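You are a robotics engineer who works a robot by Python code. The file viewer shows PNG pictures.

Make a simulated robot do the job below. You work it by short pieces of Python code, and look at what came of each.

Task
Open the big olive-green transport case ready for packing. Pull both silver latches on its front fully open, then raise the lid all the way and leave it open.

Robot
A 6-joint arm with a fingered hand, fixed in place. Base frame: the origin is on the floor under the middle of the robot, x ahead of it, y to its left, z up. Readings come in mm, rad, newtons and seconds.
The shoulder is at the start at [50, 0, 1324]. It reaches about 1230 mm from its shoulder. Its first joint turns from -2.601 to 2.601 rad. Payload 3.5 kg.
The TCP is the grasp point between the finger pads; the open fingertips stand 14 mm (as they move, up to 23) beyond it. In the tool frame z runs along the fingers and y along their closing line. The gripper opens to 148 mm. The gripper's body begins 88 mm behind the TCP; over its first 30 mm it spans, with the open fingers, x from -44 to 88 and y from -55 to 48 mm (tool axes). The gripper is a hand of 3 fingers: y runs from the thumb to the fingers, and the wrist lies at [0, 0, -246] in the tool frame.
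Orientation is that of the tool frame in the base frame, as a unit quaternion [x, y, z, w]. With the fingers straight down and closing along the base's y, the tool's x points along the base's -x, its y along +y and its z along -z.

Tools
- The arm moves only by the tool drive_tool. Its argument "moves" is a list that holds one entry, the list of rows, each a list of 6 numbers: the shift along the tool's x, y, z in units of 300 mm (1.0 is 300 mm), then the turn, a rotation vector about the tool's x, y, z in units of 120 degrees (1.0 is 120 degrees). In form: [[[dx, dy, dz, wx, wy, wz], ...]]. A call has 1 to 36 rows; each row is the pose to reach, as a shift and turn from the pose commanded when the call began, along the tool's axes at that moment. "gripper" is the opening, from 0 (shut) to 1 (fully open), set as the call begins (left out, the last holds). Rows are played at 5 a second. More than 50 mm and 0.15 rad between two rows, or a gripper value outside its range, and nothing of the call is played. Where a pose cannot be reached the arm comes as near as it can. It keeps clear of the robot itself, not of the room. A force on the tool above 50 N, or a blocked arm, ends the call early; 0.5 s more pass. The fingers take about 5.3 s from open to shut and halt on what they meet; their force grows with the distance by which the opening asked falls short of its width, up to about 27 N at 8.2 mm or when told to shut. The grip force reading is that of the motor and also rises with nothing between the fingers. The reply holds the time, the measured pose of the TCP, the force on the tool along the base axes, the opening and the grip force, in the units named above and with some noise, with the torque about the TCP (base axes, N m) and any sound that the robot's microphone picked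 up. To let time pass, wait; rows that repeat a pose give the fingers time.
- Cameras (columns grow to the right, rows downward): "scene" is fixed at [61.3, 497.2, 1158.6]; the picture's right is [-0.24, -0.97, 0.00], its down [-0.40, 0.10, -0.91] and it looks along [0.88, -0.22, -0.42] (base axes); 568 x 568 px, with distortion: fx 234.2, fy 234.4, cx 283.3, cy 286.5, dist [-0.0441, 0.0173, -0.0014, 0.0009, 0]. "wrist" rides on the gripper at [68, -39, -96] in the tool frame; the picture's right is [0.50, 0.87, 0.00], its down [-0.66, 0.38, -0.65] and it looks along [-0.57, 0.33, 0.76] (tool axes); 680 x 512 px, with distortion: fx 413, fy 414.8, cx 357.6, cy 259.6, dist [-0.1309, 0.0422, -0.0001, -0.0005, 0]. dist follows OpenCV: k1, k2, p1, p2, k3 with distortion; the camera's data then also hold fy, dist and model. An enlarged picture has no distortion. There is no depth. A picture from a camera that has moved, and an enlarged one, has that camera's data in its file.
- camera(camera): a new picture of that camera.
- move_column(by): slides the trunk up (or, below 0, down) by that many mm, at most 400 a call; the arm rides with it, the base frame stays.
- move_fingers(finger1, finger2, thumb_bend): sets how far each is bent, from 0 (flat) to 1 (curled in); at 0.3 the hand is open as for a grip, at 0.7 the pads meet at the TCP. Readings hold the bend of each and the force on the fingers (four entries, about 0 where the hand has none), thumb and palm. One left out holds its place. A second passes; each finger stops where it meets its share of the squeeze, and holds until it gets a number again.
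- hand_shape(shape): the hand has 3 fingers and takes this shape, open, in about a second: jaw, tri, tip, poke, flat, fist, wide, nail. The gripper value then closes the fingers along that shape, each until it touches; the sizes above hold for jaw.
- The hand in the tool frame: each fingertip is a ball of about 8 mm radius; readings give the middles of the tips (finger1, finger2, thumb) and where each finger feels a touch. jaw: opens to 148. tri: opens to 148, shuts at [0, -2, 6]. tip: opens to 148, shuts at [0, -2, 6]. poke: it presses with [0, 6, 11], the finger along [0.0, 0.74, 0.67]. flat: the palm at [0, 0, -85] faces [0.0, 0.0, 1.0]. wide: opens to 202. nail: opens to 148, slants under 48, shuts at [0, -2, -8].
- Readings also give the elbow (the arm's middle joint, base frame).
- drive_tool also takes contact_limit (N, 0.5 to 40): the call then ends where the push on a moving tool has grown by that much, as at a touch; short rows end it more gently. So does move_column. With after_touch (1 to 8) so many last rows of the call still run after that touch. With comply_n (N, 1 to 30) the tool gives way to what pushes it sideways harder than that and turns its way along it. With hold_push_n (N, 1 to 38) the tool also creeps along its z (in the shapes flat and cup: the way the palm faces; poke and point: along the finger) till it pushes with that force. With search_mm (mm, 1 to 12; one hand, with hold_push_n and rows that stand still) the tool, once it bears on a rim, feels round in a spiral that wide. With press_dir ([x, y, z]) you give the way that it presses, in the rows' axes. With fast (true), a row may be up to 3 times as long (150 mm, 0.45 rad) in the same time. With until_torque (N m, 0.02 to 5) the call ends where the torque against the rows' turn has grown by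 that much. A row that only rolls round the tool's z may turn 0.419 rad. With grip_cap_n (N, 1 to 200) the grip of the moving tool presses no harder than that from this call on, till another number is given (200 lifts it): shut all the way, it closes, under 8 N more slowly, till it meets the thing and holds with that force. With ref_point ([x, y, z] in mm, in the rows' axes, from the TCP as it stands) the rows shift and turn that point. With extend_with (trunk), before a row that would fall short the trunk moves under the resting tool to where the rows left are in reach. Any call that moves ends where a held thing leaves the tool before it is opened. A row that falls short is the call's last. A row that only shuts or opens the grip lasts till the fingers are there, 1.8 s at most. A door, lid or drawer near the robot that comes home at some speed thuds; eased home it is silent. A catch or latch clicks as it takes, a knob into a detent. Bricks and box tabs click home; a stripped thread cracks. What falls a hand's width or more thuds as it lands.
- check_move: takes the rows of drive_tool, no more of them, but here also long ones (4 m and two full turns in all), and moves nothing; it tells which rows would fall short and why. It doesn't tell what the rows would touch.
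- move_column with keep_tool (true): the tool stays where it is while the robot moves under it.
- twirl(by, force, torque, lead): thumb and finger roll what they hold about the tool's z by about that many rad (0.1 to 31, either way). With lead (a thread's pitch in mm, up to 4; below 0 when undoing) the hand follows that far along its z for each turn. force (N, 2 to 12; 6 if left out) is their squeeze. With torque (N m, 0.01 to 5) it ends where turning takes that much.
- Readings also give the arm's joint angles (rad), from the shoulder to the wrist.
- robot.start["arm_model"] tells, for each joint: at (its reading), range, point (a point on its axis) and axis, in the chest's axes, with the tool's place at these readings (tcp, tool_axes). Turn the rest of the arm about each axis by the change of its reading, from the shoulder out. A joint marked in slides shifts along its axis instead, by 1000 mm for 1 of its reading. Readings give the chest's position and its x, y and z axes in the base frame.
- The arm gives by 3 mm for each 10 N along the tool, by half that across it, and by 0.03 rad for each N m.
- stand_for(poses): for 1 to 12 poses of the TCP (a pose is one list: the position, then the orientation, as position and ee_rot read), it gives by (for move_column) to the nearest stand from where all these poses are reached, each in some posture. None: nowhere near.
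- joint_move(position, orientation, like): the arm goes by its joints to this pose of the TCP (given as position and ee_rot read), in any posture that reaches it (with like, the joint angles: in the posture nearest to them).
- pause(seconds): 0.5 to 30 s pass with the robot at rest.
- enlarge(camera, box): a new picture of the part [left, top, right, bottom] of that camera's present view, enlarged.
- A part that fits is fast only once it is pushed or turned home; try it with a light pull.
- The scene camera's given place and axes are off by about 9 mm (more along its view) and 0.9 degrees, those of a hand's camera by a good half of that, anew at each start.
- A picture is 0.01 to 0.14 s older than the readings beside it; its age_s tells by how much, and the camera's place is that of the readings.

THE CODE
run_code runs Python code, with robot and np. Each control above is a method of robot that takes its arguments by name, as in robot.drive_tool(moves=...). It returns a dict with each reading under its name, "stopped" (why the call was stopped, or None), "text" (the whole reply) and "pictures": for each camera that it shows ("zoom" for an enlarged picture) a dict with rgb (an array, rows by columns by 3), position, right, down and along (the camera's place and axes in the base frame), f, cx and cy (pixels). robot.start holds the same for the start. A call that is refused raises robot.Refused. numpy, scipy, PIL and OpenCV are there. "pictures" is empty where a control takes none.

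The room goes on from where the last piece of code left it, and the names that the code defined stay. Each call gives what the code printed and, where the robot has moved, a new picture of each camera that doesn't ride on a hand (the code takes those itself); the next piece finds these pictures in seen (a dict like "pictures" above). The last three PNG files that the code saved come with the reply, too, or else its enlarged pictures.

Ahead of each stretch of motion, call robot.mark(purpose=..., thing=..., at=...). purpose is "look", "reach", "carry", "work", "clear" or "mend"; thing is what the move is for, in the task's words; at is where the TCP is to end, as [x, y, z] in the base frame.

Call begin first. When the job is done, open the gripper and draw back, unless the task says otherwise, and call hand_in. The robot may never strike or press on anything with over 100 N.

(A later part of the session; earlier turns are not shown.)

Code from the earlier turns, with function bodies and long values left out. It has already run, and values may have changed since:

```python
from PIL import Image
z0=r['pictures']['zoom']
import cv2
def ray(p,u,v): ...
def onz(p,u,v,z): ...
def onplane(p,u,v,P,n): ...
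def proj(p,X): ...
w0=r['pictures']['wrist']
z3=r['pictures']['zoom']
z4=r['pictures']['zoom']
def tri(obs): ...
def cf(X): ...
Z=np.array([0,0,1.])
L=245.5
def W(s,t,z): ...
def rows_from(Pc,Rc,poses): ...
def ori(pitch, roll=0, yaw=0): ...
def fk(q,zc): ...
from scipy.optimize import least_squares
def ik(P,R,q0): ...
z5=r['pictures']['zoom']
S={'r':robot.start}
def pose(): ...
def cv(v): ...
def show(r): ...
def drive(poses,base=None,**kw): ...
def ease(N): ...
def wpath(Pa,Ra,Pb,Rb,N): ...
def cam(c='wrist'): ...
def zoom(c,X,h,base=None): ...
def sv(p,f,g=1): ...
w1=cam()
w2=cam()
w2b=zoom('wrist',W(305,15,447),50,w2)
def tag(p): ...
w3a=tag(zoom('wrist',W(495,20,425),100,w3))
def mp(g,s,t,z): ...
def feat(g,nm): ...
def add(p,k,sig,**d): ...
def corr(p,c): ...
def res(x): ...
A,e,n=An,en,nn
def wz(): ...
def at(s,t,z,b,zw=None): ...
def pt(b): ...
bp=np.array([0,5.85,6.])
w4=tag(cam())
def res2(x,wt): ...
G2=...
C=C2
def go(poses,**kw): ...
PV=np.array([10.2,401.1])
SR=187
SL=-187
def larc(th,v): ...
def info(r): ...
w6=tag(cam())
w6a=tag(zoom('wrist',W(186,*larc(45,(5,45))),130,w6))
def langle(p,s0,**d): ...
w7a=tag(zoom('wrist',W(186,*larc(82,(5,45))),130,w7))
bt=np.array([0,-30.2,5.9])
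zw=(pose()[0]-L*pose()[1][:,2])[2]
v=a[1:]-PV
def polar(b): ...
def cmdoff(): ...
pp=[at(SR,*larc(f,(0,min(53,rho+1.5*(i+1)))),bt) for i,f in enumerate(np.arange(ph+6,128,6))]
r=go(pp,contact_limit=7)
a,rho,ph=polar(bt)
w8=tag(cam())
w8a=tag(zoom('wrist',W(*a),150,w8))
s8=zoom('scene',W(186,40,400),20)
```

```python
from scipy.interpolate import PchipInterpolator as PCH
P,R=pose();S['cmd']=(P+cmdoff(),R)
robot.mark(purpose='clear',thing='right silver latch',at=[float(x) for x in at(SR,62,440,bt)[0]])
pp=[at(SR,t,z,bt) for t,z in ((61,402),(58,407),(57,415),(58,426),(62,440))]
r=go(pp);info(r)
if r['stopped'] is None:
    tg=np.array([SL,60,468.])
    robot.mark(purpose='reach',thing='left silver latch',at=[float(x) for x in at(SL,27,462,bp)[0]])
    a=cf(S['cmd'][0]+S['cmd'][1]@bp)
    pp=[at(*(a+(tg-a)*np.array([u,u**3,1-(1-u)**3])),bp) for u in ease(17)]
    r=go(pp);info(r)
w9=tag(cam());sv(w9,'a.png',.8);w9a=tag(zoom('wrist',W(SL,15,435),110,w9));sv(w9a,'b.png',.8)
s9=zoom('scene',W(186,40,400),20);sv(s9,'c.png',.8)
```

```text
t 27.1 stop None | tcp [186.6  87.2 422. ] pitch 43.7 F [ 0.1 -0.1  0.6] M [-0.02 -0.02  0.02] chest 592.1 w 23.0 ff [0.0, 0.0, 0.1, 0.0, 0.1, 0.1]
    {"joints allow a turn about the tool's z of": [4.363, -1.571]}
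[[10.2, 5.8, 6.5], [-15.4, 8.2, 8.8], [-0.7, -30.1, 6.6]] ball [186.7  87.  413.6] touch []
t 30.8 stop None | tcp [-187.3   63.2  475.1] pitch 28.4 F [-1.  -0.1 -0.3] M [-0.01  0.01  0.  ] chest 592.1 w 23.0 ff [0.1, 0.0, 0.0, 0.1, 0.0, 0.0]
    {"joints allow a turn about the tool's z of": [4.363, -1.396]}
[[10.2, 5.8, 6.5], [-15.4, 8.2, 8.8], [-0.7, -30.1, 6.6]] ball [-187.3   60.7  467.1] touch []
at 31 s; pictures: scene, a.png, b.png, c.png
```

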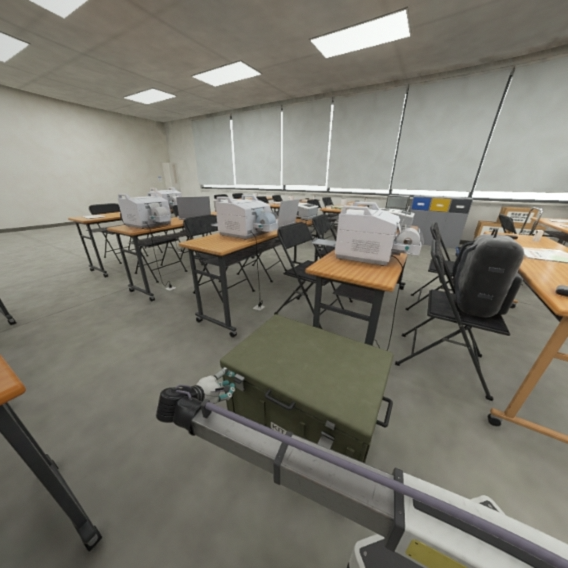

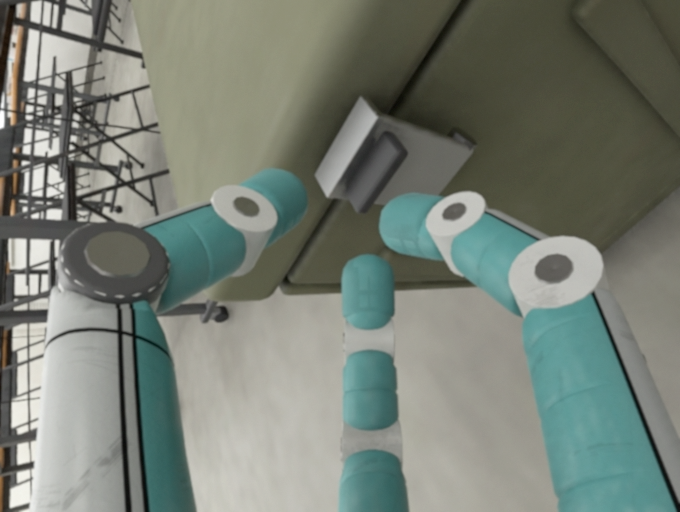

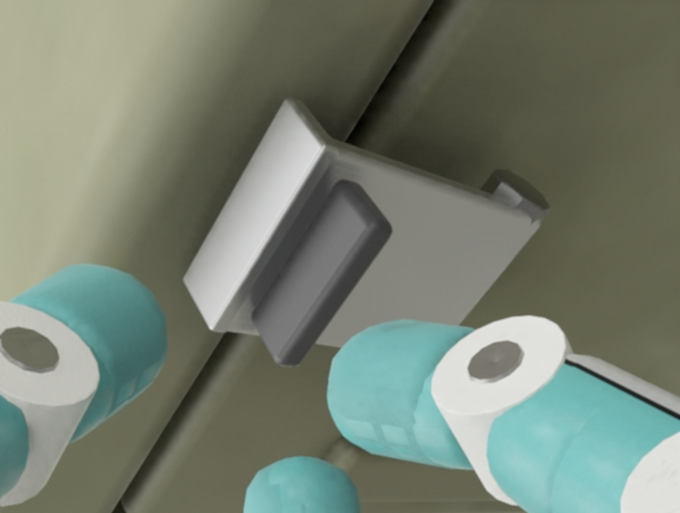

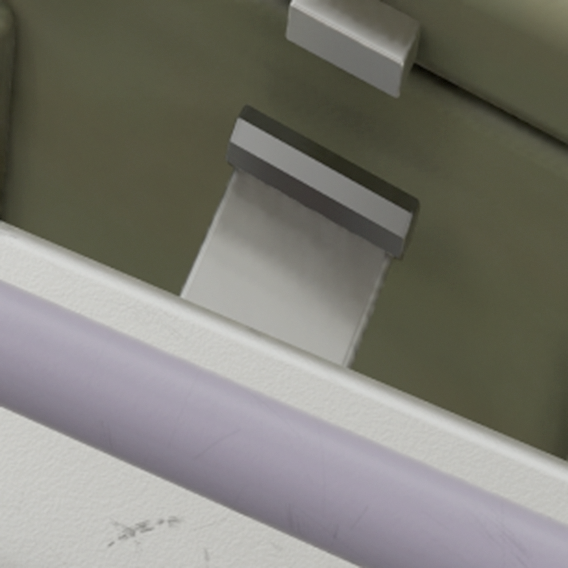

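```python
GG=dict(G2);GG.update(sc=0,t0=0,yaw=0)
def locate(p,k,fixz=False,**d):
    q=corr(p,C)
    def f(x): return np.r_[np.concatenate([proj(q,feat(GG,(k,nm[:-1],nm[-1]))+e*x[0]+n*x[1]+Z*x[2])-uv for nm,uv in d.items()]),x[2]*(30 if fixz else 0)]
    s=least_squares(f,np.zeros(3));return s.x.round(1),np.round(s.fun,0)
for fz in (0,1):
    print(locate(w9a,'L',fz,backR=(289,97),frontR=(327,143),frontL=(212,331),backL=(183,280),trootR=(342,178),tabR=(377,219),trootL=(251,316),footR=(541,223),pinR=(521,190)))
    print(locate(w3a,'R',fz,backR=(238,62),frontR=(277,109),frontL=(170,320),backL=(141,269),trootR=(293,148),tabR=(333,191),trootL=(211,303),footR=(521,207),pinR=(499,174)))
print(cv(cmdoff()))
```

```text
(array([ 2.2, -3. , -0.1]), array([-0., -2.,  0.,  2.,  1., -1.,  1., -1., -2., -1., -2.,  4., -0., -0.,  1., -4.,  2.,  2., -0.]))
(array([ 0.2, -0.4, -0.2]), array([ 0.,  1., -1., -0.,  2., -0.,  2.,  2.,  0., -2., -5., -1.,  1.,  2.,  0., -3.,  3.,  3., -0.]))
(array([ 2.3, -2.9, -0. ]), array([-0., -2.,  0.,  2.,  1., -1.,  1., -1., -2., -1., -2.,  4., -1., -0.,  1., -4.,  2.,  2., -0.]))
(array([ 0.3, -0.2, -0. ]), array([-0.,  0., -1., -0.,  2., -0.,  2.,  2.,  0., -2., -5., -1.,  0.,  2.,  0., -3.,  3.,  3., -0.]))
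[ 0.295 -0.581 -0.349]
at 31 s; pictures: scene
```

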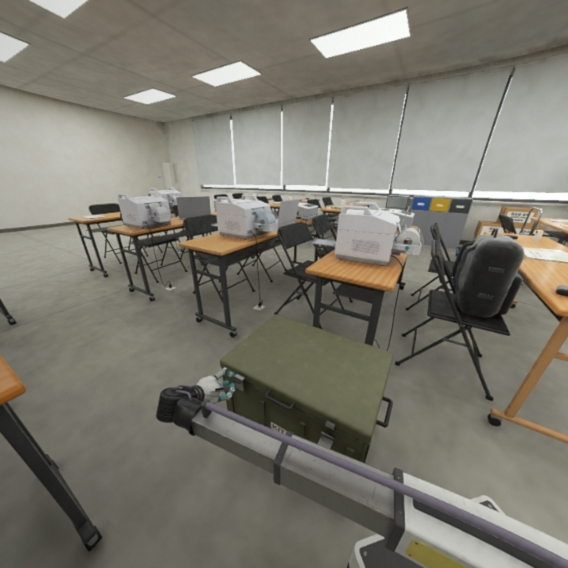

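```python
Xr=W(SR,0,0);dy=2.7/374
e,n=e*np.cos(dy)+n*np.sin(dy),n*np.cos(dy)-e*np.sin(dy)
SR,SL=186,-186;A=Xr-e*SR
r=show(robot.move_fingers(finger1=0.68,finger2=0.68));info(r)
a=cf(S['cmd'][0]+S['cmd'][1]@bp);print(a)
pp=[at(SL,t,z,bp) for t,z in ((58,467.5),(47,467),(36,466.5),(29.5,465.5),(27.3,463),(27,460),(27,458))]
r=go(pp);info(r)
F=cv(r['wrist_force'])
if r['stopped'] is None and F[2]>9 and min(r['finger forces'][:2])>2 and all(pt(t)[1]>22 for t in r['touch'][:2]):
    robot.mark(purpose='work',thing='left silver latch',at=[float(x) for x in W(SL,92,389)])
    pp=[at(SL,*larc(th,(16.8,h)),bp) for th,h in ((2,56.9),(5,56.9),(9,57),(14,57.2),(20,57.7),(26,58.4),(33,59.2),(40,59.8),(46,60.3),(52,60.8))]
    r=go(pp);info(r);print(polar(bt))
w10=tag(cam());sv(w10,'a.png',.8);w10a=tag(zoom('wrist',W(*pt([0,-8,14])),130,w10));sv(w10a,'b.png',.8)
s10=zoom('scene',W(SL,40,430),16);sv(s10,'c.png',.8)
```

```text
t 31.7 stop None | tcp [-187.5   65.7  475.2] pitch 28.4 F [ 1.3 -0.1  0.5] M [-0.01 -0.01  0.04] chest 592.1 w 23.0 ff [0.1, 0.1, 0.1, 0.0, 0.0, 0.1]
    {'mean force': [0.11, -0.34, 0.0]}
[[10.2, 5.8, 6.5], [-11.1, 6.5, 6.6], [-0.7, -30.1, 6.6]] ball [-187.5   63.2  467.2] touch []
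[-187.557   62.698  468.   ]
t 33.6 stop None | tcp [-185.8   30.   467.8] pitch 30.7 F [-0.1  2.8 13.9] M [ 0.    0.04 -0.01] chest 592.6 w 20.0 ff [7.3, 7.0, 0.1, 0.1, 0.0, 0.0]
    {'touch': [[12.5, 7.5, 10.2], [-12.7, 9.3, 9.6], None], "joints allow a turn about the tool's z of": [4.538, -1.396]}
[[9.9, 3.0, 4.7], [-10.5, 2.2, 3.4], [-0.7, -30.1, 6.6]] ball [-185.8   27.8  459.7] touch [array([-173.3,   25. ,  456.2]), array([-198.5,   26.5,  454.9]), None]
t 36.1 stop None | tcp [-186.5   72.9  431.6] pitch 40.6 F [ 2.1 10.5  2.7] M [-0.09  0.05 -0.12] chest 591.4 w 26.5 ff [8.6, 2.5, 0.0, 0.1, 0.1, 0.0]
    {'touch': [[13.3, 4.9, 15.3], [-12.6, 4.0, 13.0], None], "joints allow a turn about the tool's z of": [4.363, -1.396]}
[[13.6, 8.8, 6.8], [-10.9, 8.9, 7.0], [-0.7, -30.1, 6.6]] ball [-186.5   72.2  423.3] touch [array([-173.2,   64.4,  417.9]), array([-199.1,   65.7,  420.1]), None]
(array([-186.612,   48.791,  450.686]), np.float64(62.83348960322356), np.float64(37.89272823498726))
at 37 s; pictures: scene, a.png, b.png, c.png
```

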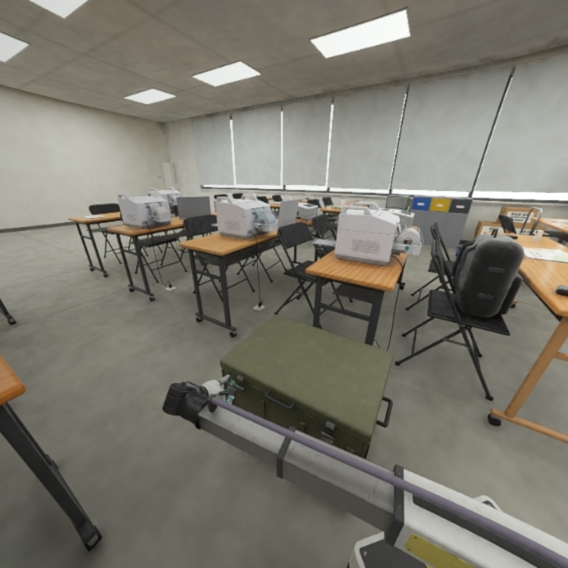

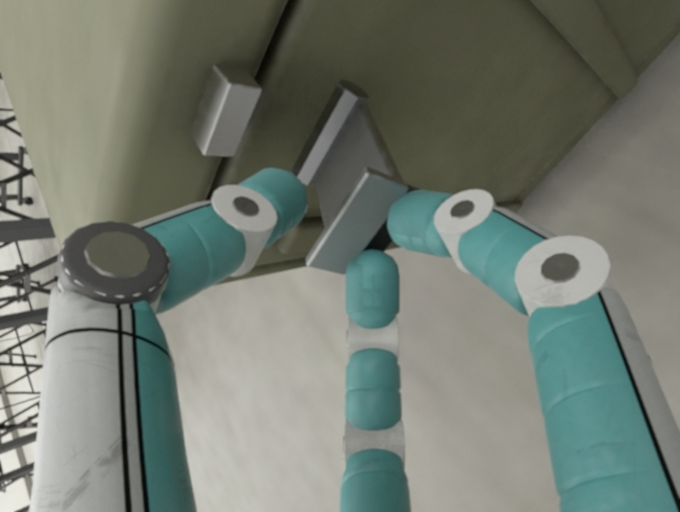

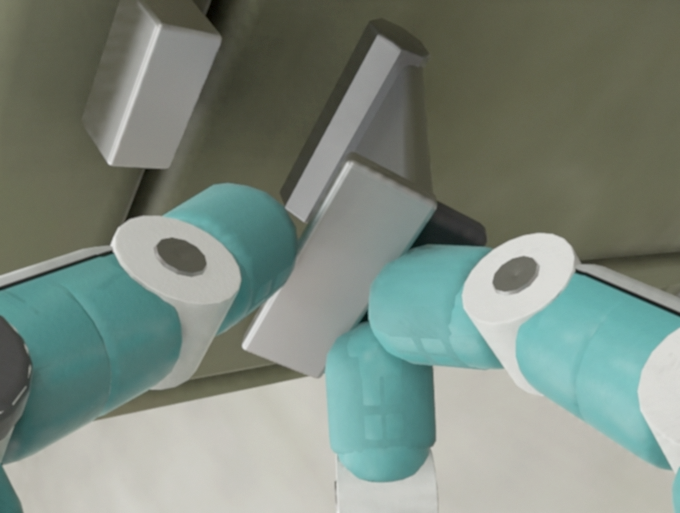

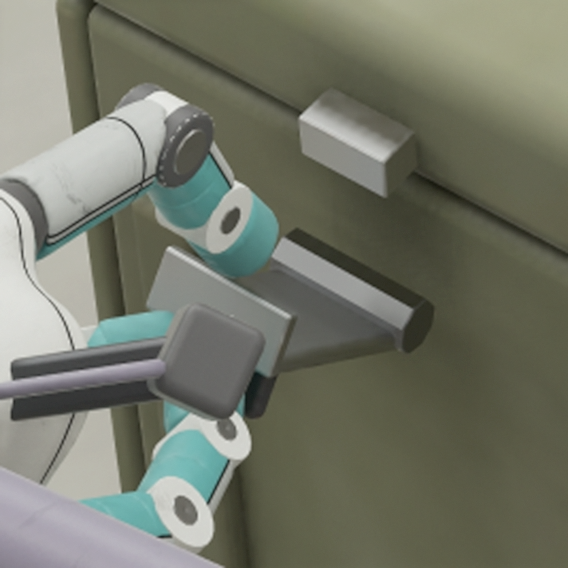

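```python
rh=PCH([38,48,58,68,78,100],[60.5,58,55.5,54,53.3,53])
phs=np.arange(43,99,5.5)
print([round(float(np.linalg.norm(cf(P_+R_@bp)[1:]-PV)),1) for P_,R_ in [at(SL,*larc(f,(0,float(rh(f)))),bt) for f in phs]])
for k in range(4):
    pp=[at(SL,*larc(f,(0,float(rh(f)))),bt) for f in phs]
    r=go(pp,contact_limit=7);info(r);a,rho,ph=polar(bt);print(a,rho,ph)
    if r['stopped'] is not None:
        P,R=pose();S['cmd']=(P+cmdoff(),R)
    if r['stopped'] is None or 'held thing' not in r['stopped']: break
    phs=np.arange(ph+5,99,5.5)
w11=tag(cam());sv(w11,'a.png',.8);w11a=tag(zoom('wrist',W(*a),150,w11));sv(w11a,'b.png',.8)
s11=zoom('scene',W(SL,40,420),16);sv(s11,'c.png',.8)
```

```text
[66.6, 69.2, 71.5, 73.8, 76.0, 78.3, 80.4, 82.5, 84.3, 85.9, 87.2]
t 40.0 stop stopped in row 11: the force on the tool changed by as much as was asked; the commanded pose now lies on the row's line, as far along as the tool got | tcp [-185.2   92.7  391.5] pitch 54.8 F [-0.6 -1.5  3.7] M [ 0.11  0.06 -0.02] chest 591.8 w 24.9 ff [0.1, 0.0, 0.0, 0.0, 4.5, 0.0]
    {'touch': [None, None, [-0.4, -30.1, 9.0]], "joints allow a turn about the tool's z of": [4.363, -1.396], 'stopped in row 11': "the force on the tool changed by as much as was asked; the commanded pose now lies on the row's line, as far along as the tool got"}
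[[9.6, 6.0, 5.7], [-9.7, 6.4, 5.7], [1.0, -32.9, 6.8]] ball [-185.3   94.   383.2] touch [None, None, array([-185.6,   62.9,  401.5])]
[-185.164   64.565  404.065] 54.44614508491739 86.87778891449274
at 40 s; pictures: scene, a.png, b.png, c.png
```

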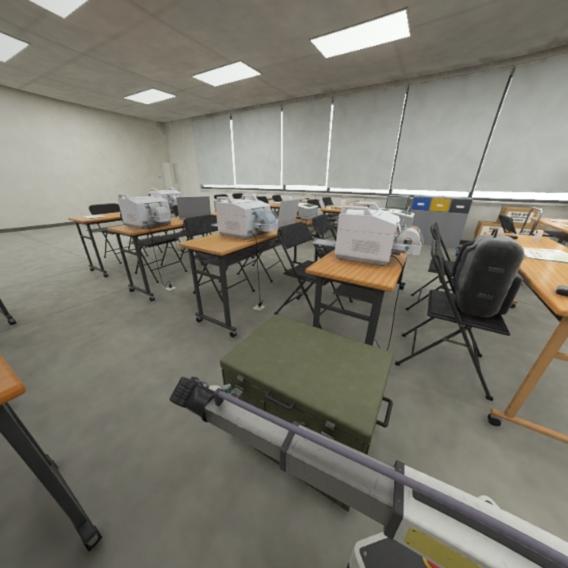

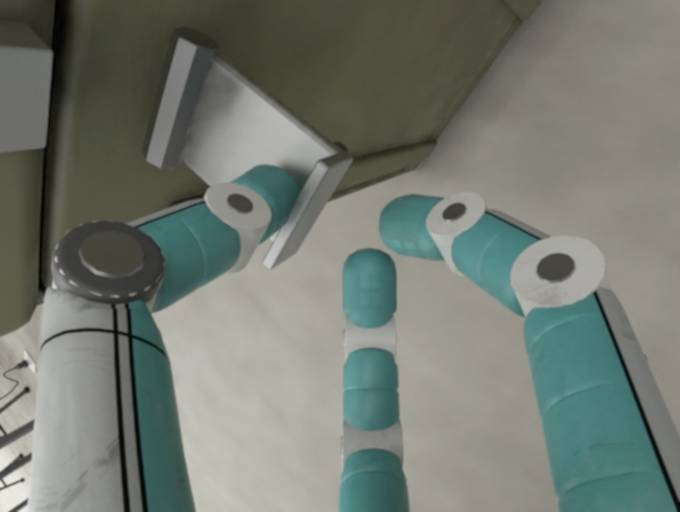

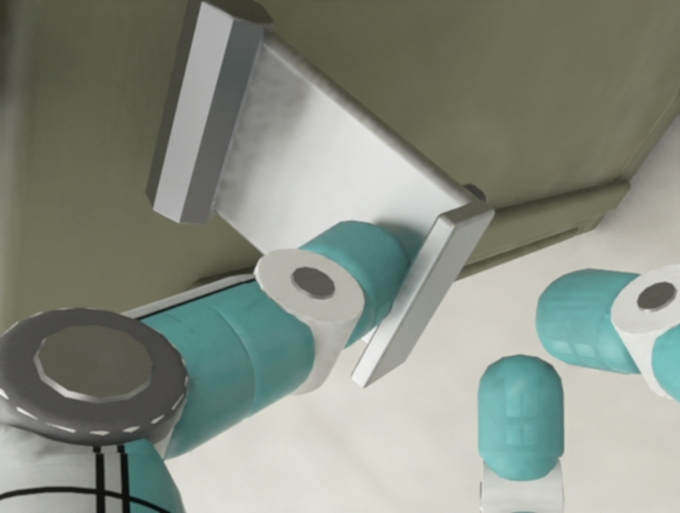

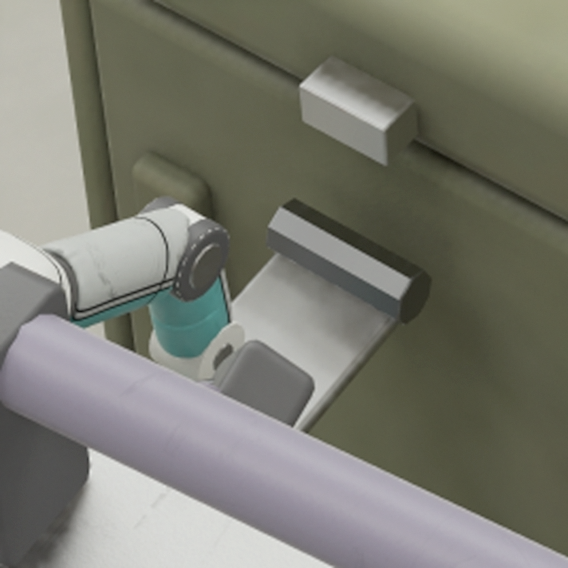

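```python
print(langle(w11a,SL,backR=(455,224),frontR=(495,213),backL=(363,388)))
robot.mark(purpose='clear',thing='left silver latch',at=[float(x) for x in at(SL,62,440,bt)[0]])
pp=[at(SL,t,z,bt) for t,z in ((61,403),(58,408),(57,416),(58,427),(62,440))]
r=go(pp);info(r)
if r['stopped'] is None:
    robot.mark(purpose='reach',thing='handle of the lid',at=[float(x) for x in W(0,26,450)])
    a=cf(S['cmd'][0]);tg=np.array([0,72,434.])
    pp=[at(*(a+(tg-a)*np.array([u,u**2,1-(1-u)**3])),[0,0,0]) for u in ease(9)]
    r=go(pp,gripper=0.2);info(r)
    def column(by,**kw):
        r=show(robot.move_column(by=float(by),**kw));P,R=pose()
        Pc,Rc=S['cmd'];est=P+cmdoff()
        S['cmd']=(Pc+Z*by,Rc) if r['stopped'] is None and np.linalg.norm(est-Pc-Z*by)<2.5 else (est,R)
        print('   cmd',cf(S['cmd'][0]).round(1),'est',cf(est).round(1))
        return r
    r=column(52)
w12=tag(cam());sv(w12,'a.png',.8)
s12=zoom('scene',W(0,40,450),30);sv(s12,'b.png',.8)
s12b=zoom('scene',W(0,-100,450),110);sv(s12b,'c.png',.8)
```

```text
(np.float64(93.5), np.float64(13.703587978193559))
t 41.5 stop None | tcp [-186.    88.1  421.6] pitch 43.8 F [-0.1 -0.5  0.1] M [-0.04  0.02  0.  ] chest 591.8 w 22.7 ff [0.1, 0.0, 0.0, 0.1, 0.1, 0.0]
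    {"joints allow a turn about the tool's z of": [4.363, -1.396]}
[[9.6, 6.0, 5.7], [-9.7, 6.4, 5.7], [0.0, -30.3, 6.5]] ball [-186.    87.8  413.2] touch []
t 44.0 stop None | tcp [  1.4  73.  433. ] pitch 39.7 F [-0.6  0.1 -0.2] M [-0.01 -0.02  0.01] chest 590.2 w 28.7 ff [0.0, 0.0, 0.0, 0.1, 0.0, 0.1]
    {"joints allow a turn about the tool's z of": [4.363, -1.396]}
[[20.5, 11.0, 6.7], [-19.6, 12.3, 6.1], [-0.3, -22.1, 5.3]] ball [  1.4  72.2 424.7] touch []
t 45.2 stop None | tcp [ -0.5  71.6 485.6] pitch 39.7 F [-0.  -1.6 -0.5] M [-0.01  0.01  0.01] chest 642.5 w 28.7 ff [0.1, 0.0, 0.1, 0.0, 0.0, 0.0]
   cmd [  0.  72. 486.] est [  0.9  72.9 486.2]
at 45 s; pictures: scene, a.png, b.png, c.png
```

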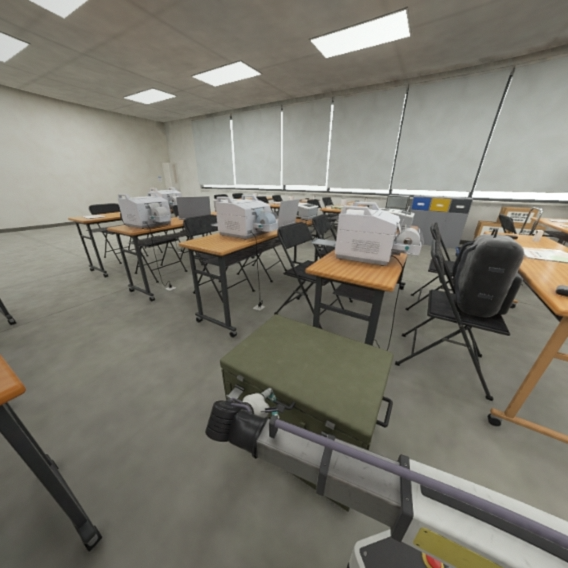

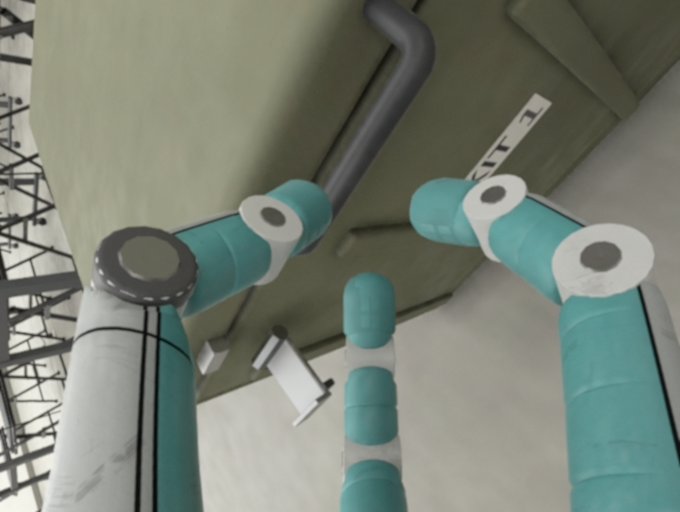

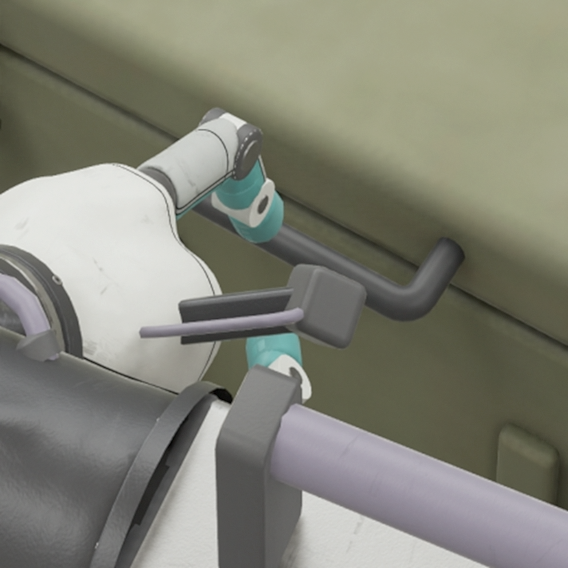

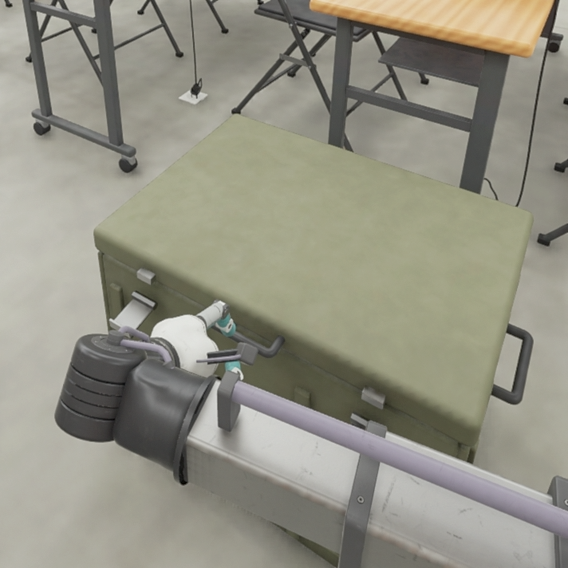

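```python
def ctri(o):
    X,rr=tri([(corr(p,C),u,v) for p,u,v in o]);return cf(X).round(1),np.round(rr,1)
print('root R',ctri([(z3,429,299),(w2b,453,80),(w4,246,381),(w12,375,12)]))
print('root L',ctri([(z3,163,160),(w2b,193,330),(w4,200,447)]))
print('cor R',ctri([(z3,378,374),(w2b,533,185),(w4,258,431),(w12,422,45)]))
print('cor L',ctri([(z3,112,226),(w2b,255,425),(w4,206,488)]))
for k,o in {'desk corner':[(z4,157,203),(w1,313,157),(w2,138,127)],'back L':[(z0,198,36),(w1,387,233),(w12,29,112)],'back R':[(z0,493,133),(w1,544,24)],'front L':[(z0,57,152),(w1,476,366),(w2,338,411),(w0,252,224)]}.items(): print(k,ctri(o))
for p_,uv in ((w3a,(345,60)),(w9a,(390,70)),(w6,(300,47)),(z5,(480,318))): print('seam',cf(onplane(corr(p_,C),*uv,W(0,-1,0),n)).round(1))
# side handle gives the middle of the depth
for uv in ((470,250),(456,312)): print('side handle',cf(onplane(corr(z0,C),*uv,W(303,0,0),e)).round(1))
print('side handle far',ctri([(z0,487,258),(w1,633,67)]))
for uv in ((487,258),(476,319)): print([cf(onz(corr(z0,C),*uv,z)).round(0) for z in (300,320,340)])
def overlay(p,pts,f,g=.8):
    im=np.ascontiguousarray((255*(p['rgb']/255.)**g).astype('uint8'));q=corr(p,C)
    for X in pts:
        u,v=proj(q,X);cv2.circle(im,(int(round(u)),int(round(v))),2,(255,0,0),-1)
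    Image.fromarray(im).save(f)
hp=[W(s,28.1,458.1) for s in range(-50,51,10)]+[W(s,t,458.1) for s in(-50,50) for t in(-2,8,18)]
overlay(w12,hp,'a.png');overlay(w4,hp,'b.png');overlay(s12,hp,'c.png')
for w_,uvs in ((w11,[(556,267),(454,211)]),(w12,[(601,256),(492,194)])):
    q=corr(w_,C);P,R=w_['P'],w_['R'];rad=R@np.array([.866,.5,0]);lat=R@np.array([.5,-.866,0])
    for uv,xo in zip(uvs,(10,9)):
        X=onplane(q,*uv,P+lat*xo,lat)-P;print('f1',round(X@rad,1),round(X@R[:,2],1))
for uv,xo in [((148,257),10),((272,216),9)]: print(R.T@(onplane(q,*uv,P+R[:,0]*xo,R[:,0])-P))
```

```text
root R (array([ 47.8,  -1. , 455.3]), array([1.8, 1.4, 1.7, 1.7]))
root L (array([-51.7,  -0.2, 456.5]), array([0.9, 0.9, 1.7]))
cor R (array([ 49.3,  29.8, 458.7]), array([0.5, 0.8, 0.3, 0.3]))
cor L (array([-49.7,  29.8, 459.5]), array([0.7, 1. , 0.4]))
desk corner (array([-209.2, -584. ,  703.4]), array([2.7, 3.2, 1.2]))
back L (array([-303.5, -435.1,  474.5]), array([7.8, 2.4, 9.8]))
back R (array([ 303.4, -424.4,  486.8]), array([3.6, 3.6]))
front L (array([-309.6,   -8.6,  468. ]), array([2.6, 4.5, 1.4, 0.9]))
seam [211.4  -1.  438.7]
seam [-157.   -1.  440.]
seam [214.3  -1.  437.8]
seam [222.2  -1.  439.7]
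side handle [  303.  -3166.7 -2595.3]
side handle [  303.   9661.5 12254. ]
side handle far (array([ 340. , -272.8,  365.5]), array([3.5, 3.5]))
[array([ 339., -336.,  300.]), array([ 338., -316.,  320.]), array([ 337., -297.,  340.])]
[array([ 343., -212.,  300.]), array([ 342., -195.,  320.]), array([ 341., -178.,  340.])]
f1 41.5 -38.8
f1 26.9 -8.8
f1 51.7 -44.8
f1 39.7 -14.2
[ 10.    -49.558 -43.154]
[  9.    -30.277 -16.075]
at 45 s; pictures: a.png, b.png, c.png
```

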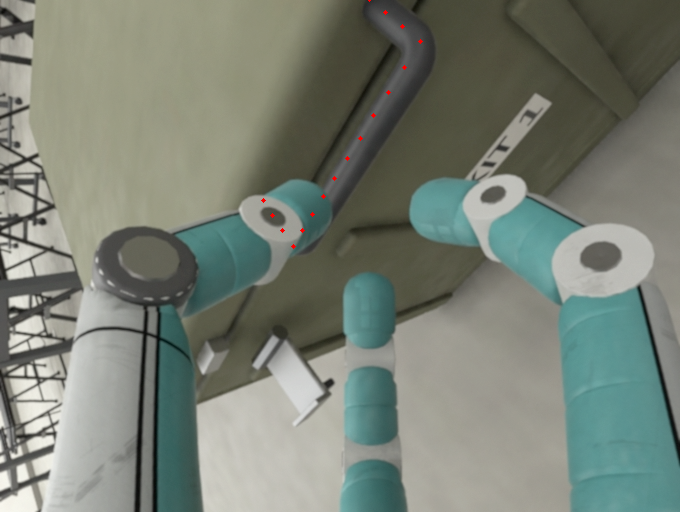

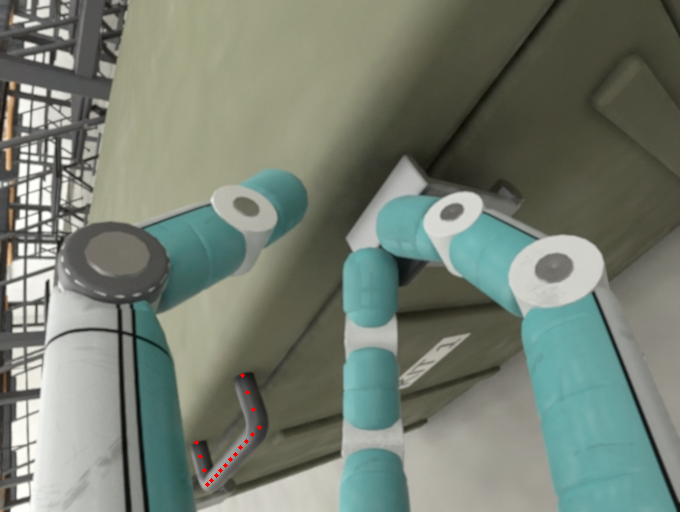

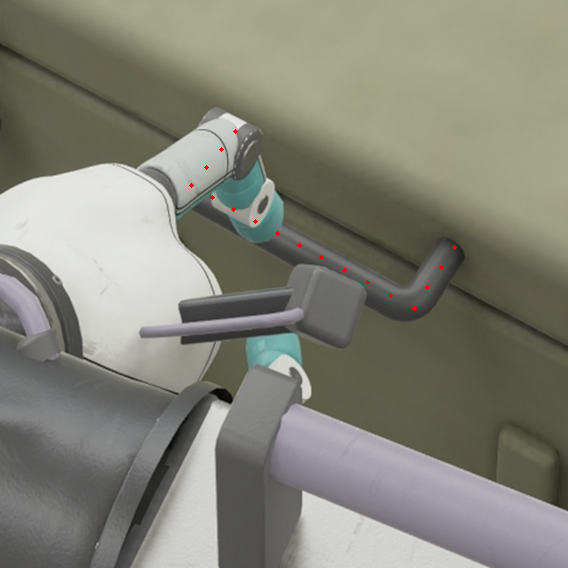

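```python
HB=np.array([29,457.5])
Pc,Rc=S['cmd'];b0=Rc.T@(W(0,*HB)-Pc);print(b0)
b1=np.array([0,-5.6,-2.])
pp=[at(0,*HB,b0+(b1-b0)*np.array([u,min(1,2*u),u])) for u in ease(8)]
r=go(pp);info(r)
w13=tag(cam());sv(w13,'a.png',.8)
s13=zoom('scene',W(0,30,455),20);sv(s13,'b.png',.8)
```

```text
[ 0.    -5.67  51.275]
t 47.3 stop None | tcp [  0.3  33.3 453.4] pitch 50.7 F [-0.1  0.5  0.1] M [ 0.02 -0.04 -0.01] chest 642.7 w 28.7 ff [0.0, 0.0, 0.1, 0.1, 0.0, 0.0]
    {"joints allow a turn about the tool's z of": [4.538, -1.396]}
[[20.5, 11.0, 6.7], [-19.6, 12.3, 6.1], [-0.3, -22.1, 5.3]] ball [  0.3  34.  445.1] touch []
at 47 s; pictures: scene, a.png, b.png
```

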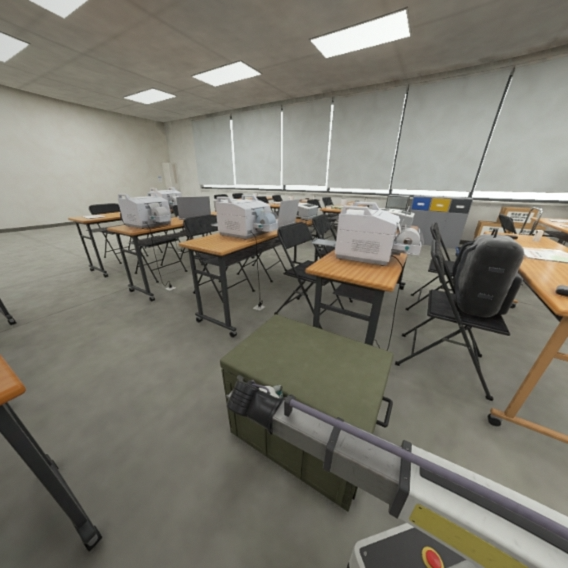

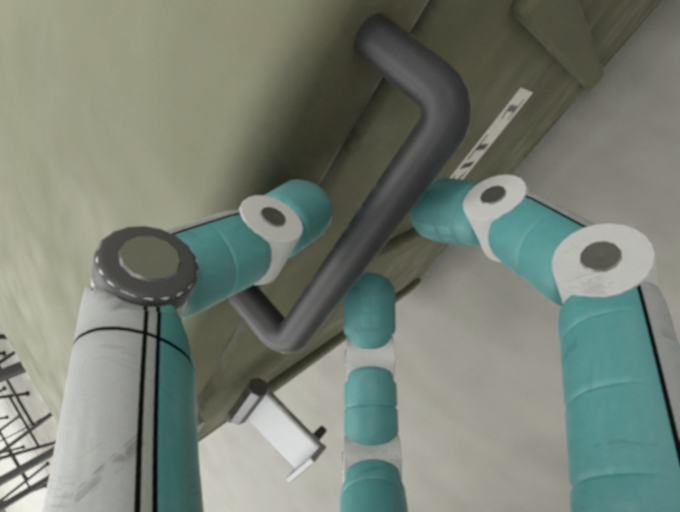

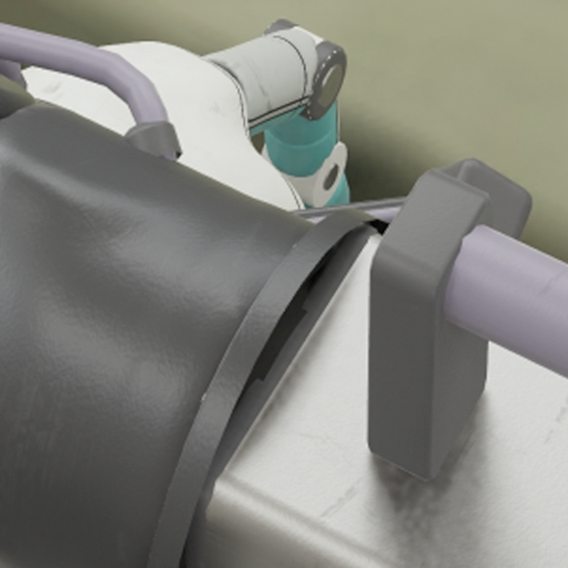

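```python
bh=np.array([0,-4,-7.])
pp=[at(0,*HB,b1+(bh-b1)*u) for u in (.35,.7,1,1,1,1,1)]
r=go(pp,gripper=0);info(r);print(r['grip_force'],r['bend'])
w14=tag(cam());sv(w14,'a.png',.8)
```

```text
t 49.1 stop None | tcp [  0.5  27.1 450.1] pitch 52.0 F [ 0.9 -4.2 -0.3] M [-0.06  0.04  0.01] chest 643.5 w 3.2 ff [0.0, 0.1, 0.1, 0.0, 22.4, 0.1]
    {'mean force': [0.62, -0.71, 0.48], 'touch': [None, None, [-0.3, -6.7, -1.1]], "joints allow a turn about the tool's z of": [4.538, -1.396]}
[[5.4, 1.9, 4.4], [-4.3, 1.2, 5.5], [-0.4, -8.7, 3.1]] ball [  0.5  28.  441.8] touch [None, None, array([  0.1,  22.5, 455.1])]
26.7 [0.71, 0.71, 0.68]
at 49 s; pictures: scene, a.png
```

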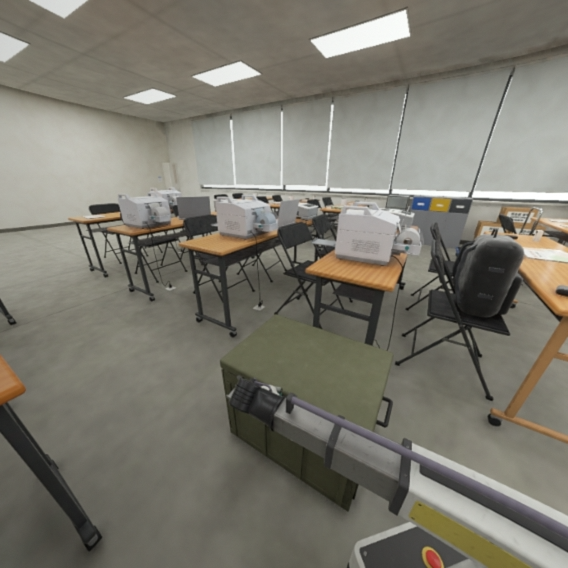

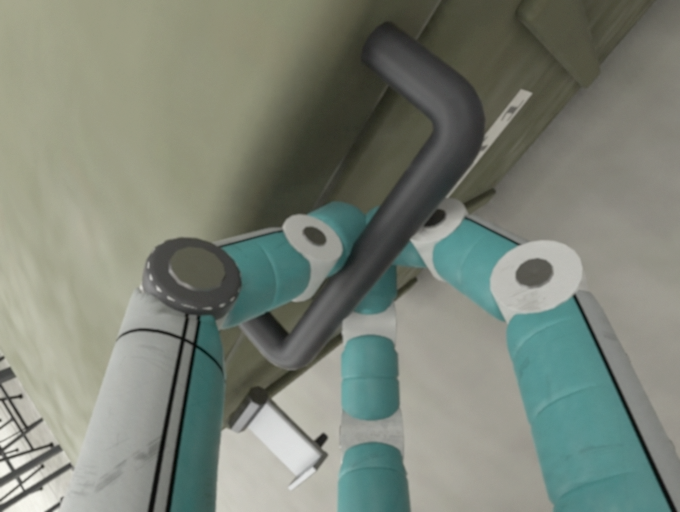

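```python
HG=np.array([-438.,439.]);RL=np.linalg.norm(HB-HG);PS0=np.degrees(np.arctan2(*(HB-HG)[::-1]))
LOG=[]
def lid(r):
    b=pt(bh)[1:];v=b-HG;ps=np.arctan2(v[1],v[0]);u=v/np.linalg.norm(v);tg=np.array([-u[1],u[0]])
    F=cv(r['wrist_force'])[1:];bc=cf(S['cmd'][0]+S['cmd'][1]@bh)[1:]
    d=dict(th=np.degrees(ps)-PS0,dr=np.linalg.norm(v)-RL,drc=np.linalg.norm(bc-HG)-RL,Fr=F@u,Ft=F@tg);LOG.append((b,bc,F))
    print('   LID',{k:round(float(x),1) for k,x in d.items()},r['fingertips'],r['grip_force']);return d
robot.mark(purpose='work',thing='lid of the olive-green transport case',at=[float(x) for x in W(0,-580,882)])
r=column(40,contact_limit=35);lid(r)
w15=tag(cam());sv(w15,'a.png',.8)
s15=zoom('scene',W(0,-100,450),110);sv(s15,'c.png',.8)
```

```text
t 52.1 stop None | tcp [  0.1  24.5 490.3] pitch 51.9 F [ -1.3 -12.4  -7.9] M [-0.11 -0.01  0.  ] chest 683.4 w 4.0 ff [0.1, 0.1, 0.1, 0.0, 28.7, 0.1]
    {'touch': [None, None, [-0.6, -8.5, -2.6]]}
   cmd [  0.   27.8 489.5] est [  1.3  28.3 490.4]
   LID {'th': 5.0, 'dr': 0.1, 'drc': 3.3, 'Fr': -13.3, 'Ft': -6.3} [[5.4, 1.9, 4.4], [-4.4, 0.9, 5.1], [-0.4, -8.7, 3.1]] 27.1
at 52 s; pictures: scene, a.png, c.png
```

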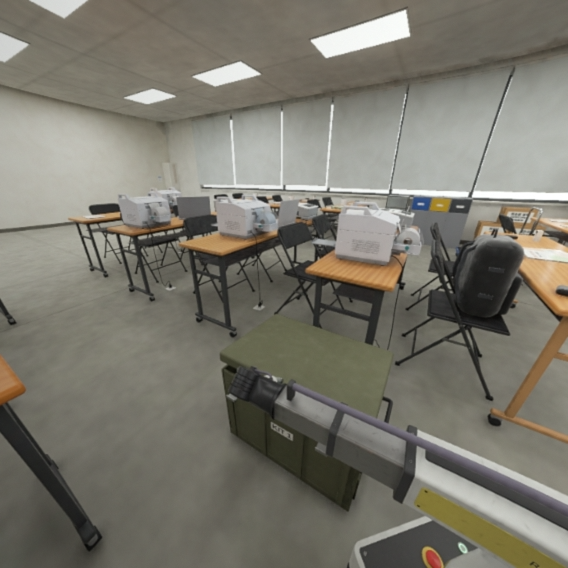

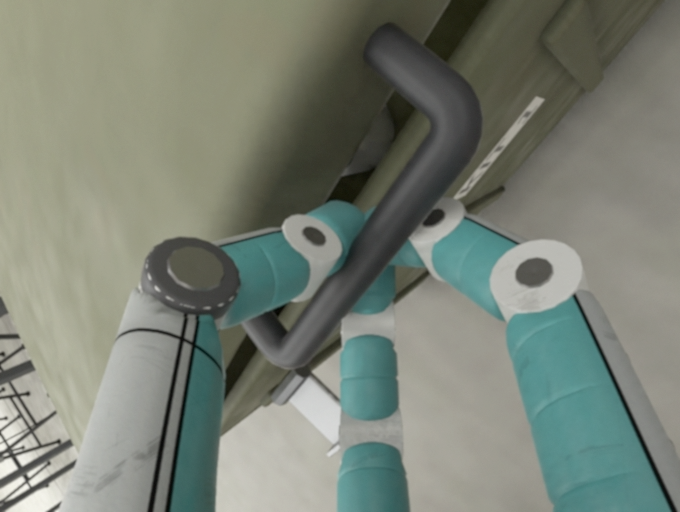

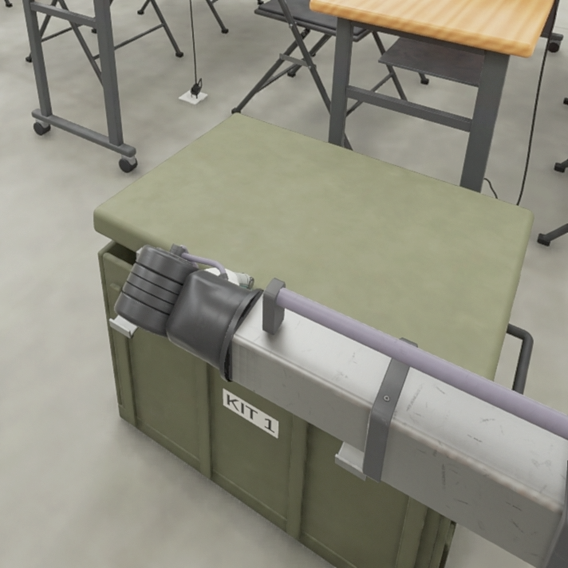

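```python
def cb(): return cf(S['cmd'][0]+S['cmd'][1]@bh)[1:]
def zwc(): return (S['cmd'][0]-L*S['cmd'][1][:,2])[2]
def fix():
    if S['cmd'] is None:
        P,R=pose();S['cmd']=(P+cmdoff(),R)
def inward(dr,**kw):
    b=cb();v=b-HG;tg=HG+v/np.linalg.norm(v)*(RL+dr);zw=wz()
    r=go([at(0,*(b+(tg-b)*u),bh,zw) for u in (.55,1)],**kw);fix();return lid(r)
def rise(dr,**kw):
    v=cb()-HG;dz=np.sqrt((RL+dr)**2-v[0]**2)-v[1];print('rise',round(dz,1))
    r=column(dz,**kw);return lid(r)
print(zwc(),wz())
d=inward(-7,contact_limit=28)
w16=tag(cam());sv(w16,'a.png',.8)
d=rise(2.5,contact_limit=35)
w17=tag(cam());sv(w17,'b.png',.8)
```

```text
682.2 682.9
t 52.9 stop None | tcp [  0.9  22.6 487.8] pitch 53.0 F [ 0.6  4.  -5.5] M [ 0.03 -0.03  0.  ] chest 684.2 w 4.2 ff [0.1, 0.8, 0.0, 0.0, 0.0, 0.1]
    {'touch': [None, [-18.9, 2.4, -9.0], None], "joints allow a turn about the tool's z of": [4.538, -1.396]}
   LID {'th': 4.7, 'dr': -2.3, 'drc': -7.0, 'Fr': 3.3, 'Ft': -5.9} [[5.4, 1.9, 4.4], [-4.0, 2.6, 5.0], [-0.7, -8.2, 2.8]] 27.2
rise 52.8
t 56.7 stop None | tcp [  1.1  11.7 541.6] pitch 52.7 F [ -0.5 -15.8 -10.5] M [-0.15  0.02  0.  ] chest 738.9 w 3.8 ff [0.1, 0.2, 0.0, 0.0, 29.2, 0.0]
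    {'touch': [None, None, [0.5, -6.6, -1.4]], 'the hand was carried 10.0 mm aside': ''}
   cmd [  0.   17.7 541.1] est [  1.4  18.1 541.7]
   LID {'th': 11.5, 'dr': -3.2, 'drc': 2.5, 'Fr': -17.8, 'Ft': -6.4} [[6.6, 1.0, 4.2], [-4.3, 1.3, 4.8], [-0.7, -8.9, 3.8]] 26.7
at 57 s; pictures: scene, a.png, b.png
```

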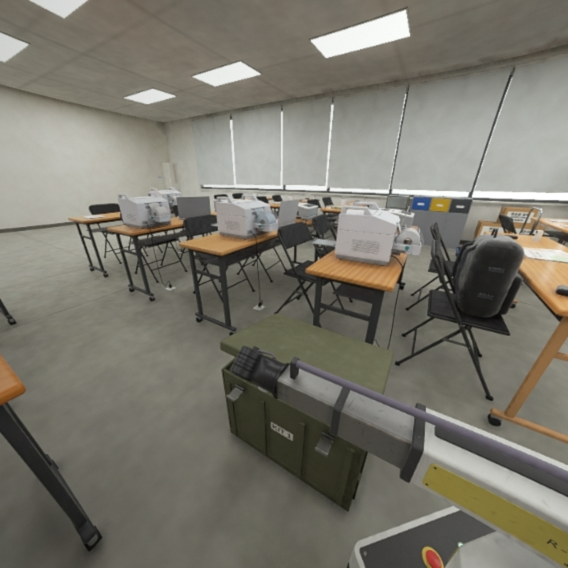

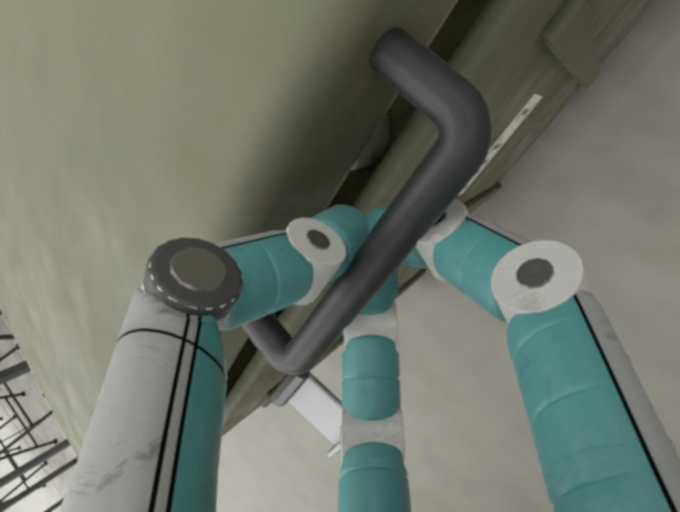

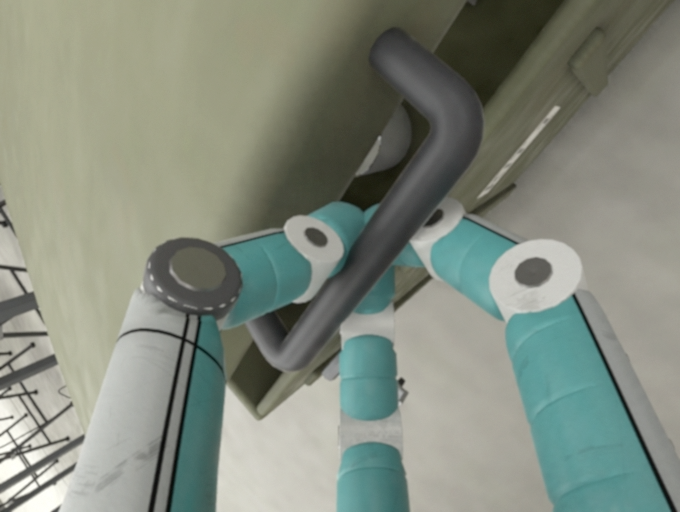

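```python
b=cb();v=b-HG;tg=HG+v/np.linalg.norm(v)*(RL-13);zw=zwc();print(zw,wz())
pp=[at(0,*(b+(tg-b)*u),bh,zw) for u in (.55,1)]
for k in range(1,9):
    z=tg[1]+2.5*k;t=HG[0]+np.sqrt((RL-13)**2-(z-HG[1])**2);pp.append(at(0,t,z,bh,zw+2.5*k))
r=go(pp)
S['cmd']=None;fix();lid(r);print(zwc(),wz())
w18=tag(cam());sv(w18,'a.png',.8)
s18=zoom('scene',W(0,-100,450),110);sv(s18,'c.png',.8)
```

```text
735.730661568036 738.4
t 58.7 stop stopped in row 5: the held thing left the tool; the commanded pose is now the measured one | tcp [  0.6   5.4 539. ] pitch 53.6 F [ 1.5  2.  -3.8] M [0.07 0.01 0.02] chest 736.5 w 6.8 ff [1.5, 3.5, 0.0, 0.1, 0.0, 0.1]
    {'touch': [[23.4, 4.5, -14.1], [-21.3, 4.6, -15.2], None], 'out of reach, approached as far as the arm can': "row 4 (row 4: the arm can't take that pose from this posture; short by 5.0 mm and 0.0 rad)", "joints allow a turn about the tool's z of": [4.538, -1.396], 'stopped in row 5': 'the held thing left the tool; the commanded pose is now the measured one'}
   LID {'th': 11.4, 'dr': -10.1, 'drc': -11.2, 'Fr': 1.1, 'Ft': -4.2} [[7.3, 2.2, 3.6], [-5.1, 2.2, 4.4], [-0.5, -10.1, 4.2]] 3.1
735.4363733727714 736.0
at 59 s; pictures: scene, a.png, c.png
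```

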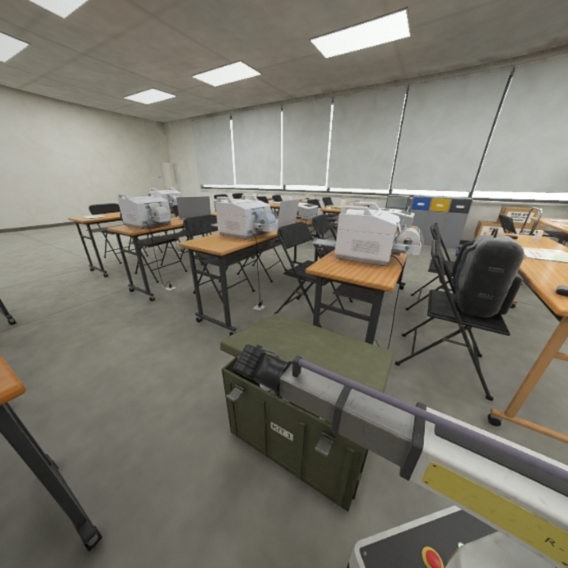

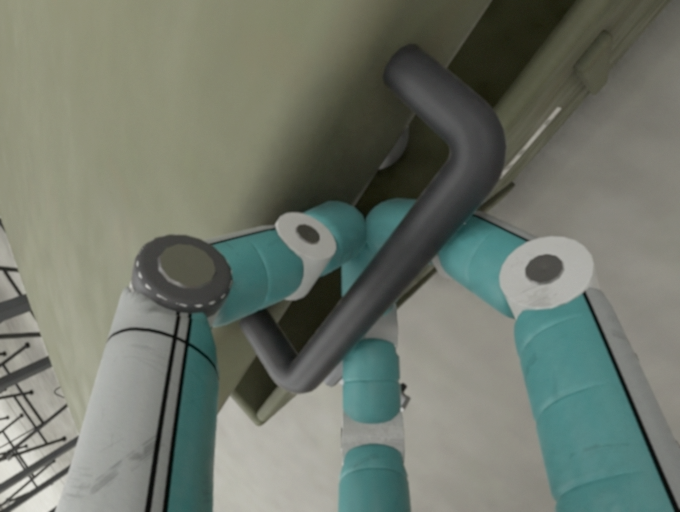

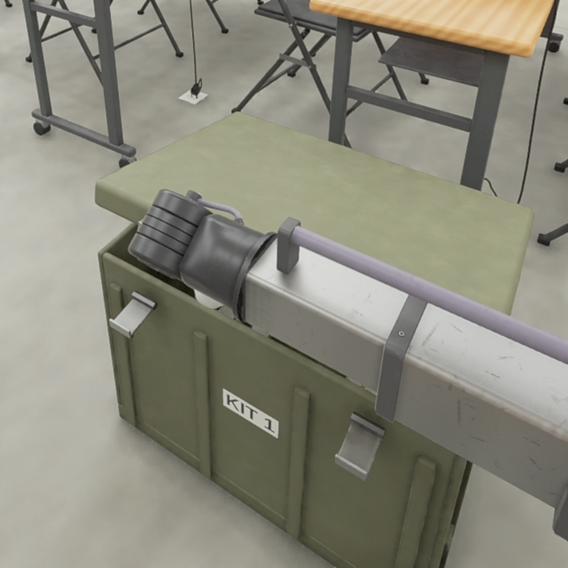

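```python
def inward(dr,**kw):
    b=cb();v=b-HG;tg=HG+v/np.linalg.norm(v)*(RL+dr);zw=zwc()
    r=go([at(0,*(b+(tg-b)*u),bh,zw) for u in (.55,1)],**kw);fix();return lid(r)
d=inward(-14.5,gripper=0)
if S['r']['stopped'] is None and S['r']['width']<8:
    d=rise(-1.5)
w19=tag(cam());sv(w19,'a.png',.8)
s19=zoom('scene',W(0,-100,450),110);sv(s19,'c.png',.8)
```

```text
t 60.1 stop stopped in row 2: the held thing left the tool; the commanded pose is now the measured one | tcp [  0.8   5.  538. ] pitch 53.7 F [ 2.3  4.  -4.4] M [ 0.11 -0.02  0.02] chest 736.5 w 7.1 ff [2.9, 2.6, 0.0, 0.0, 0.1, 0.0]
    {'touch': [[23.5, 5.7, -14.1], [-20.6, 5.7, -15.4], None], "joints allow a turn about the tool's z of": [4.538, -1.396], 'stopped in row 2': 'the held thing left the tool; the commanded pose is now the measured one'}
   LID {'th': 11.3, 'dr': -10.8, 'drc': -11.8, 'Fr': 2.8, 'Ft': -5.2} [[6.3, 1.8, 3.2], [-2.7, 3.5, 4.4], [-0.9, -6.8, 2.0]] 27.4
at 61 s; pictures: scene, a.png, c.png
```

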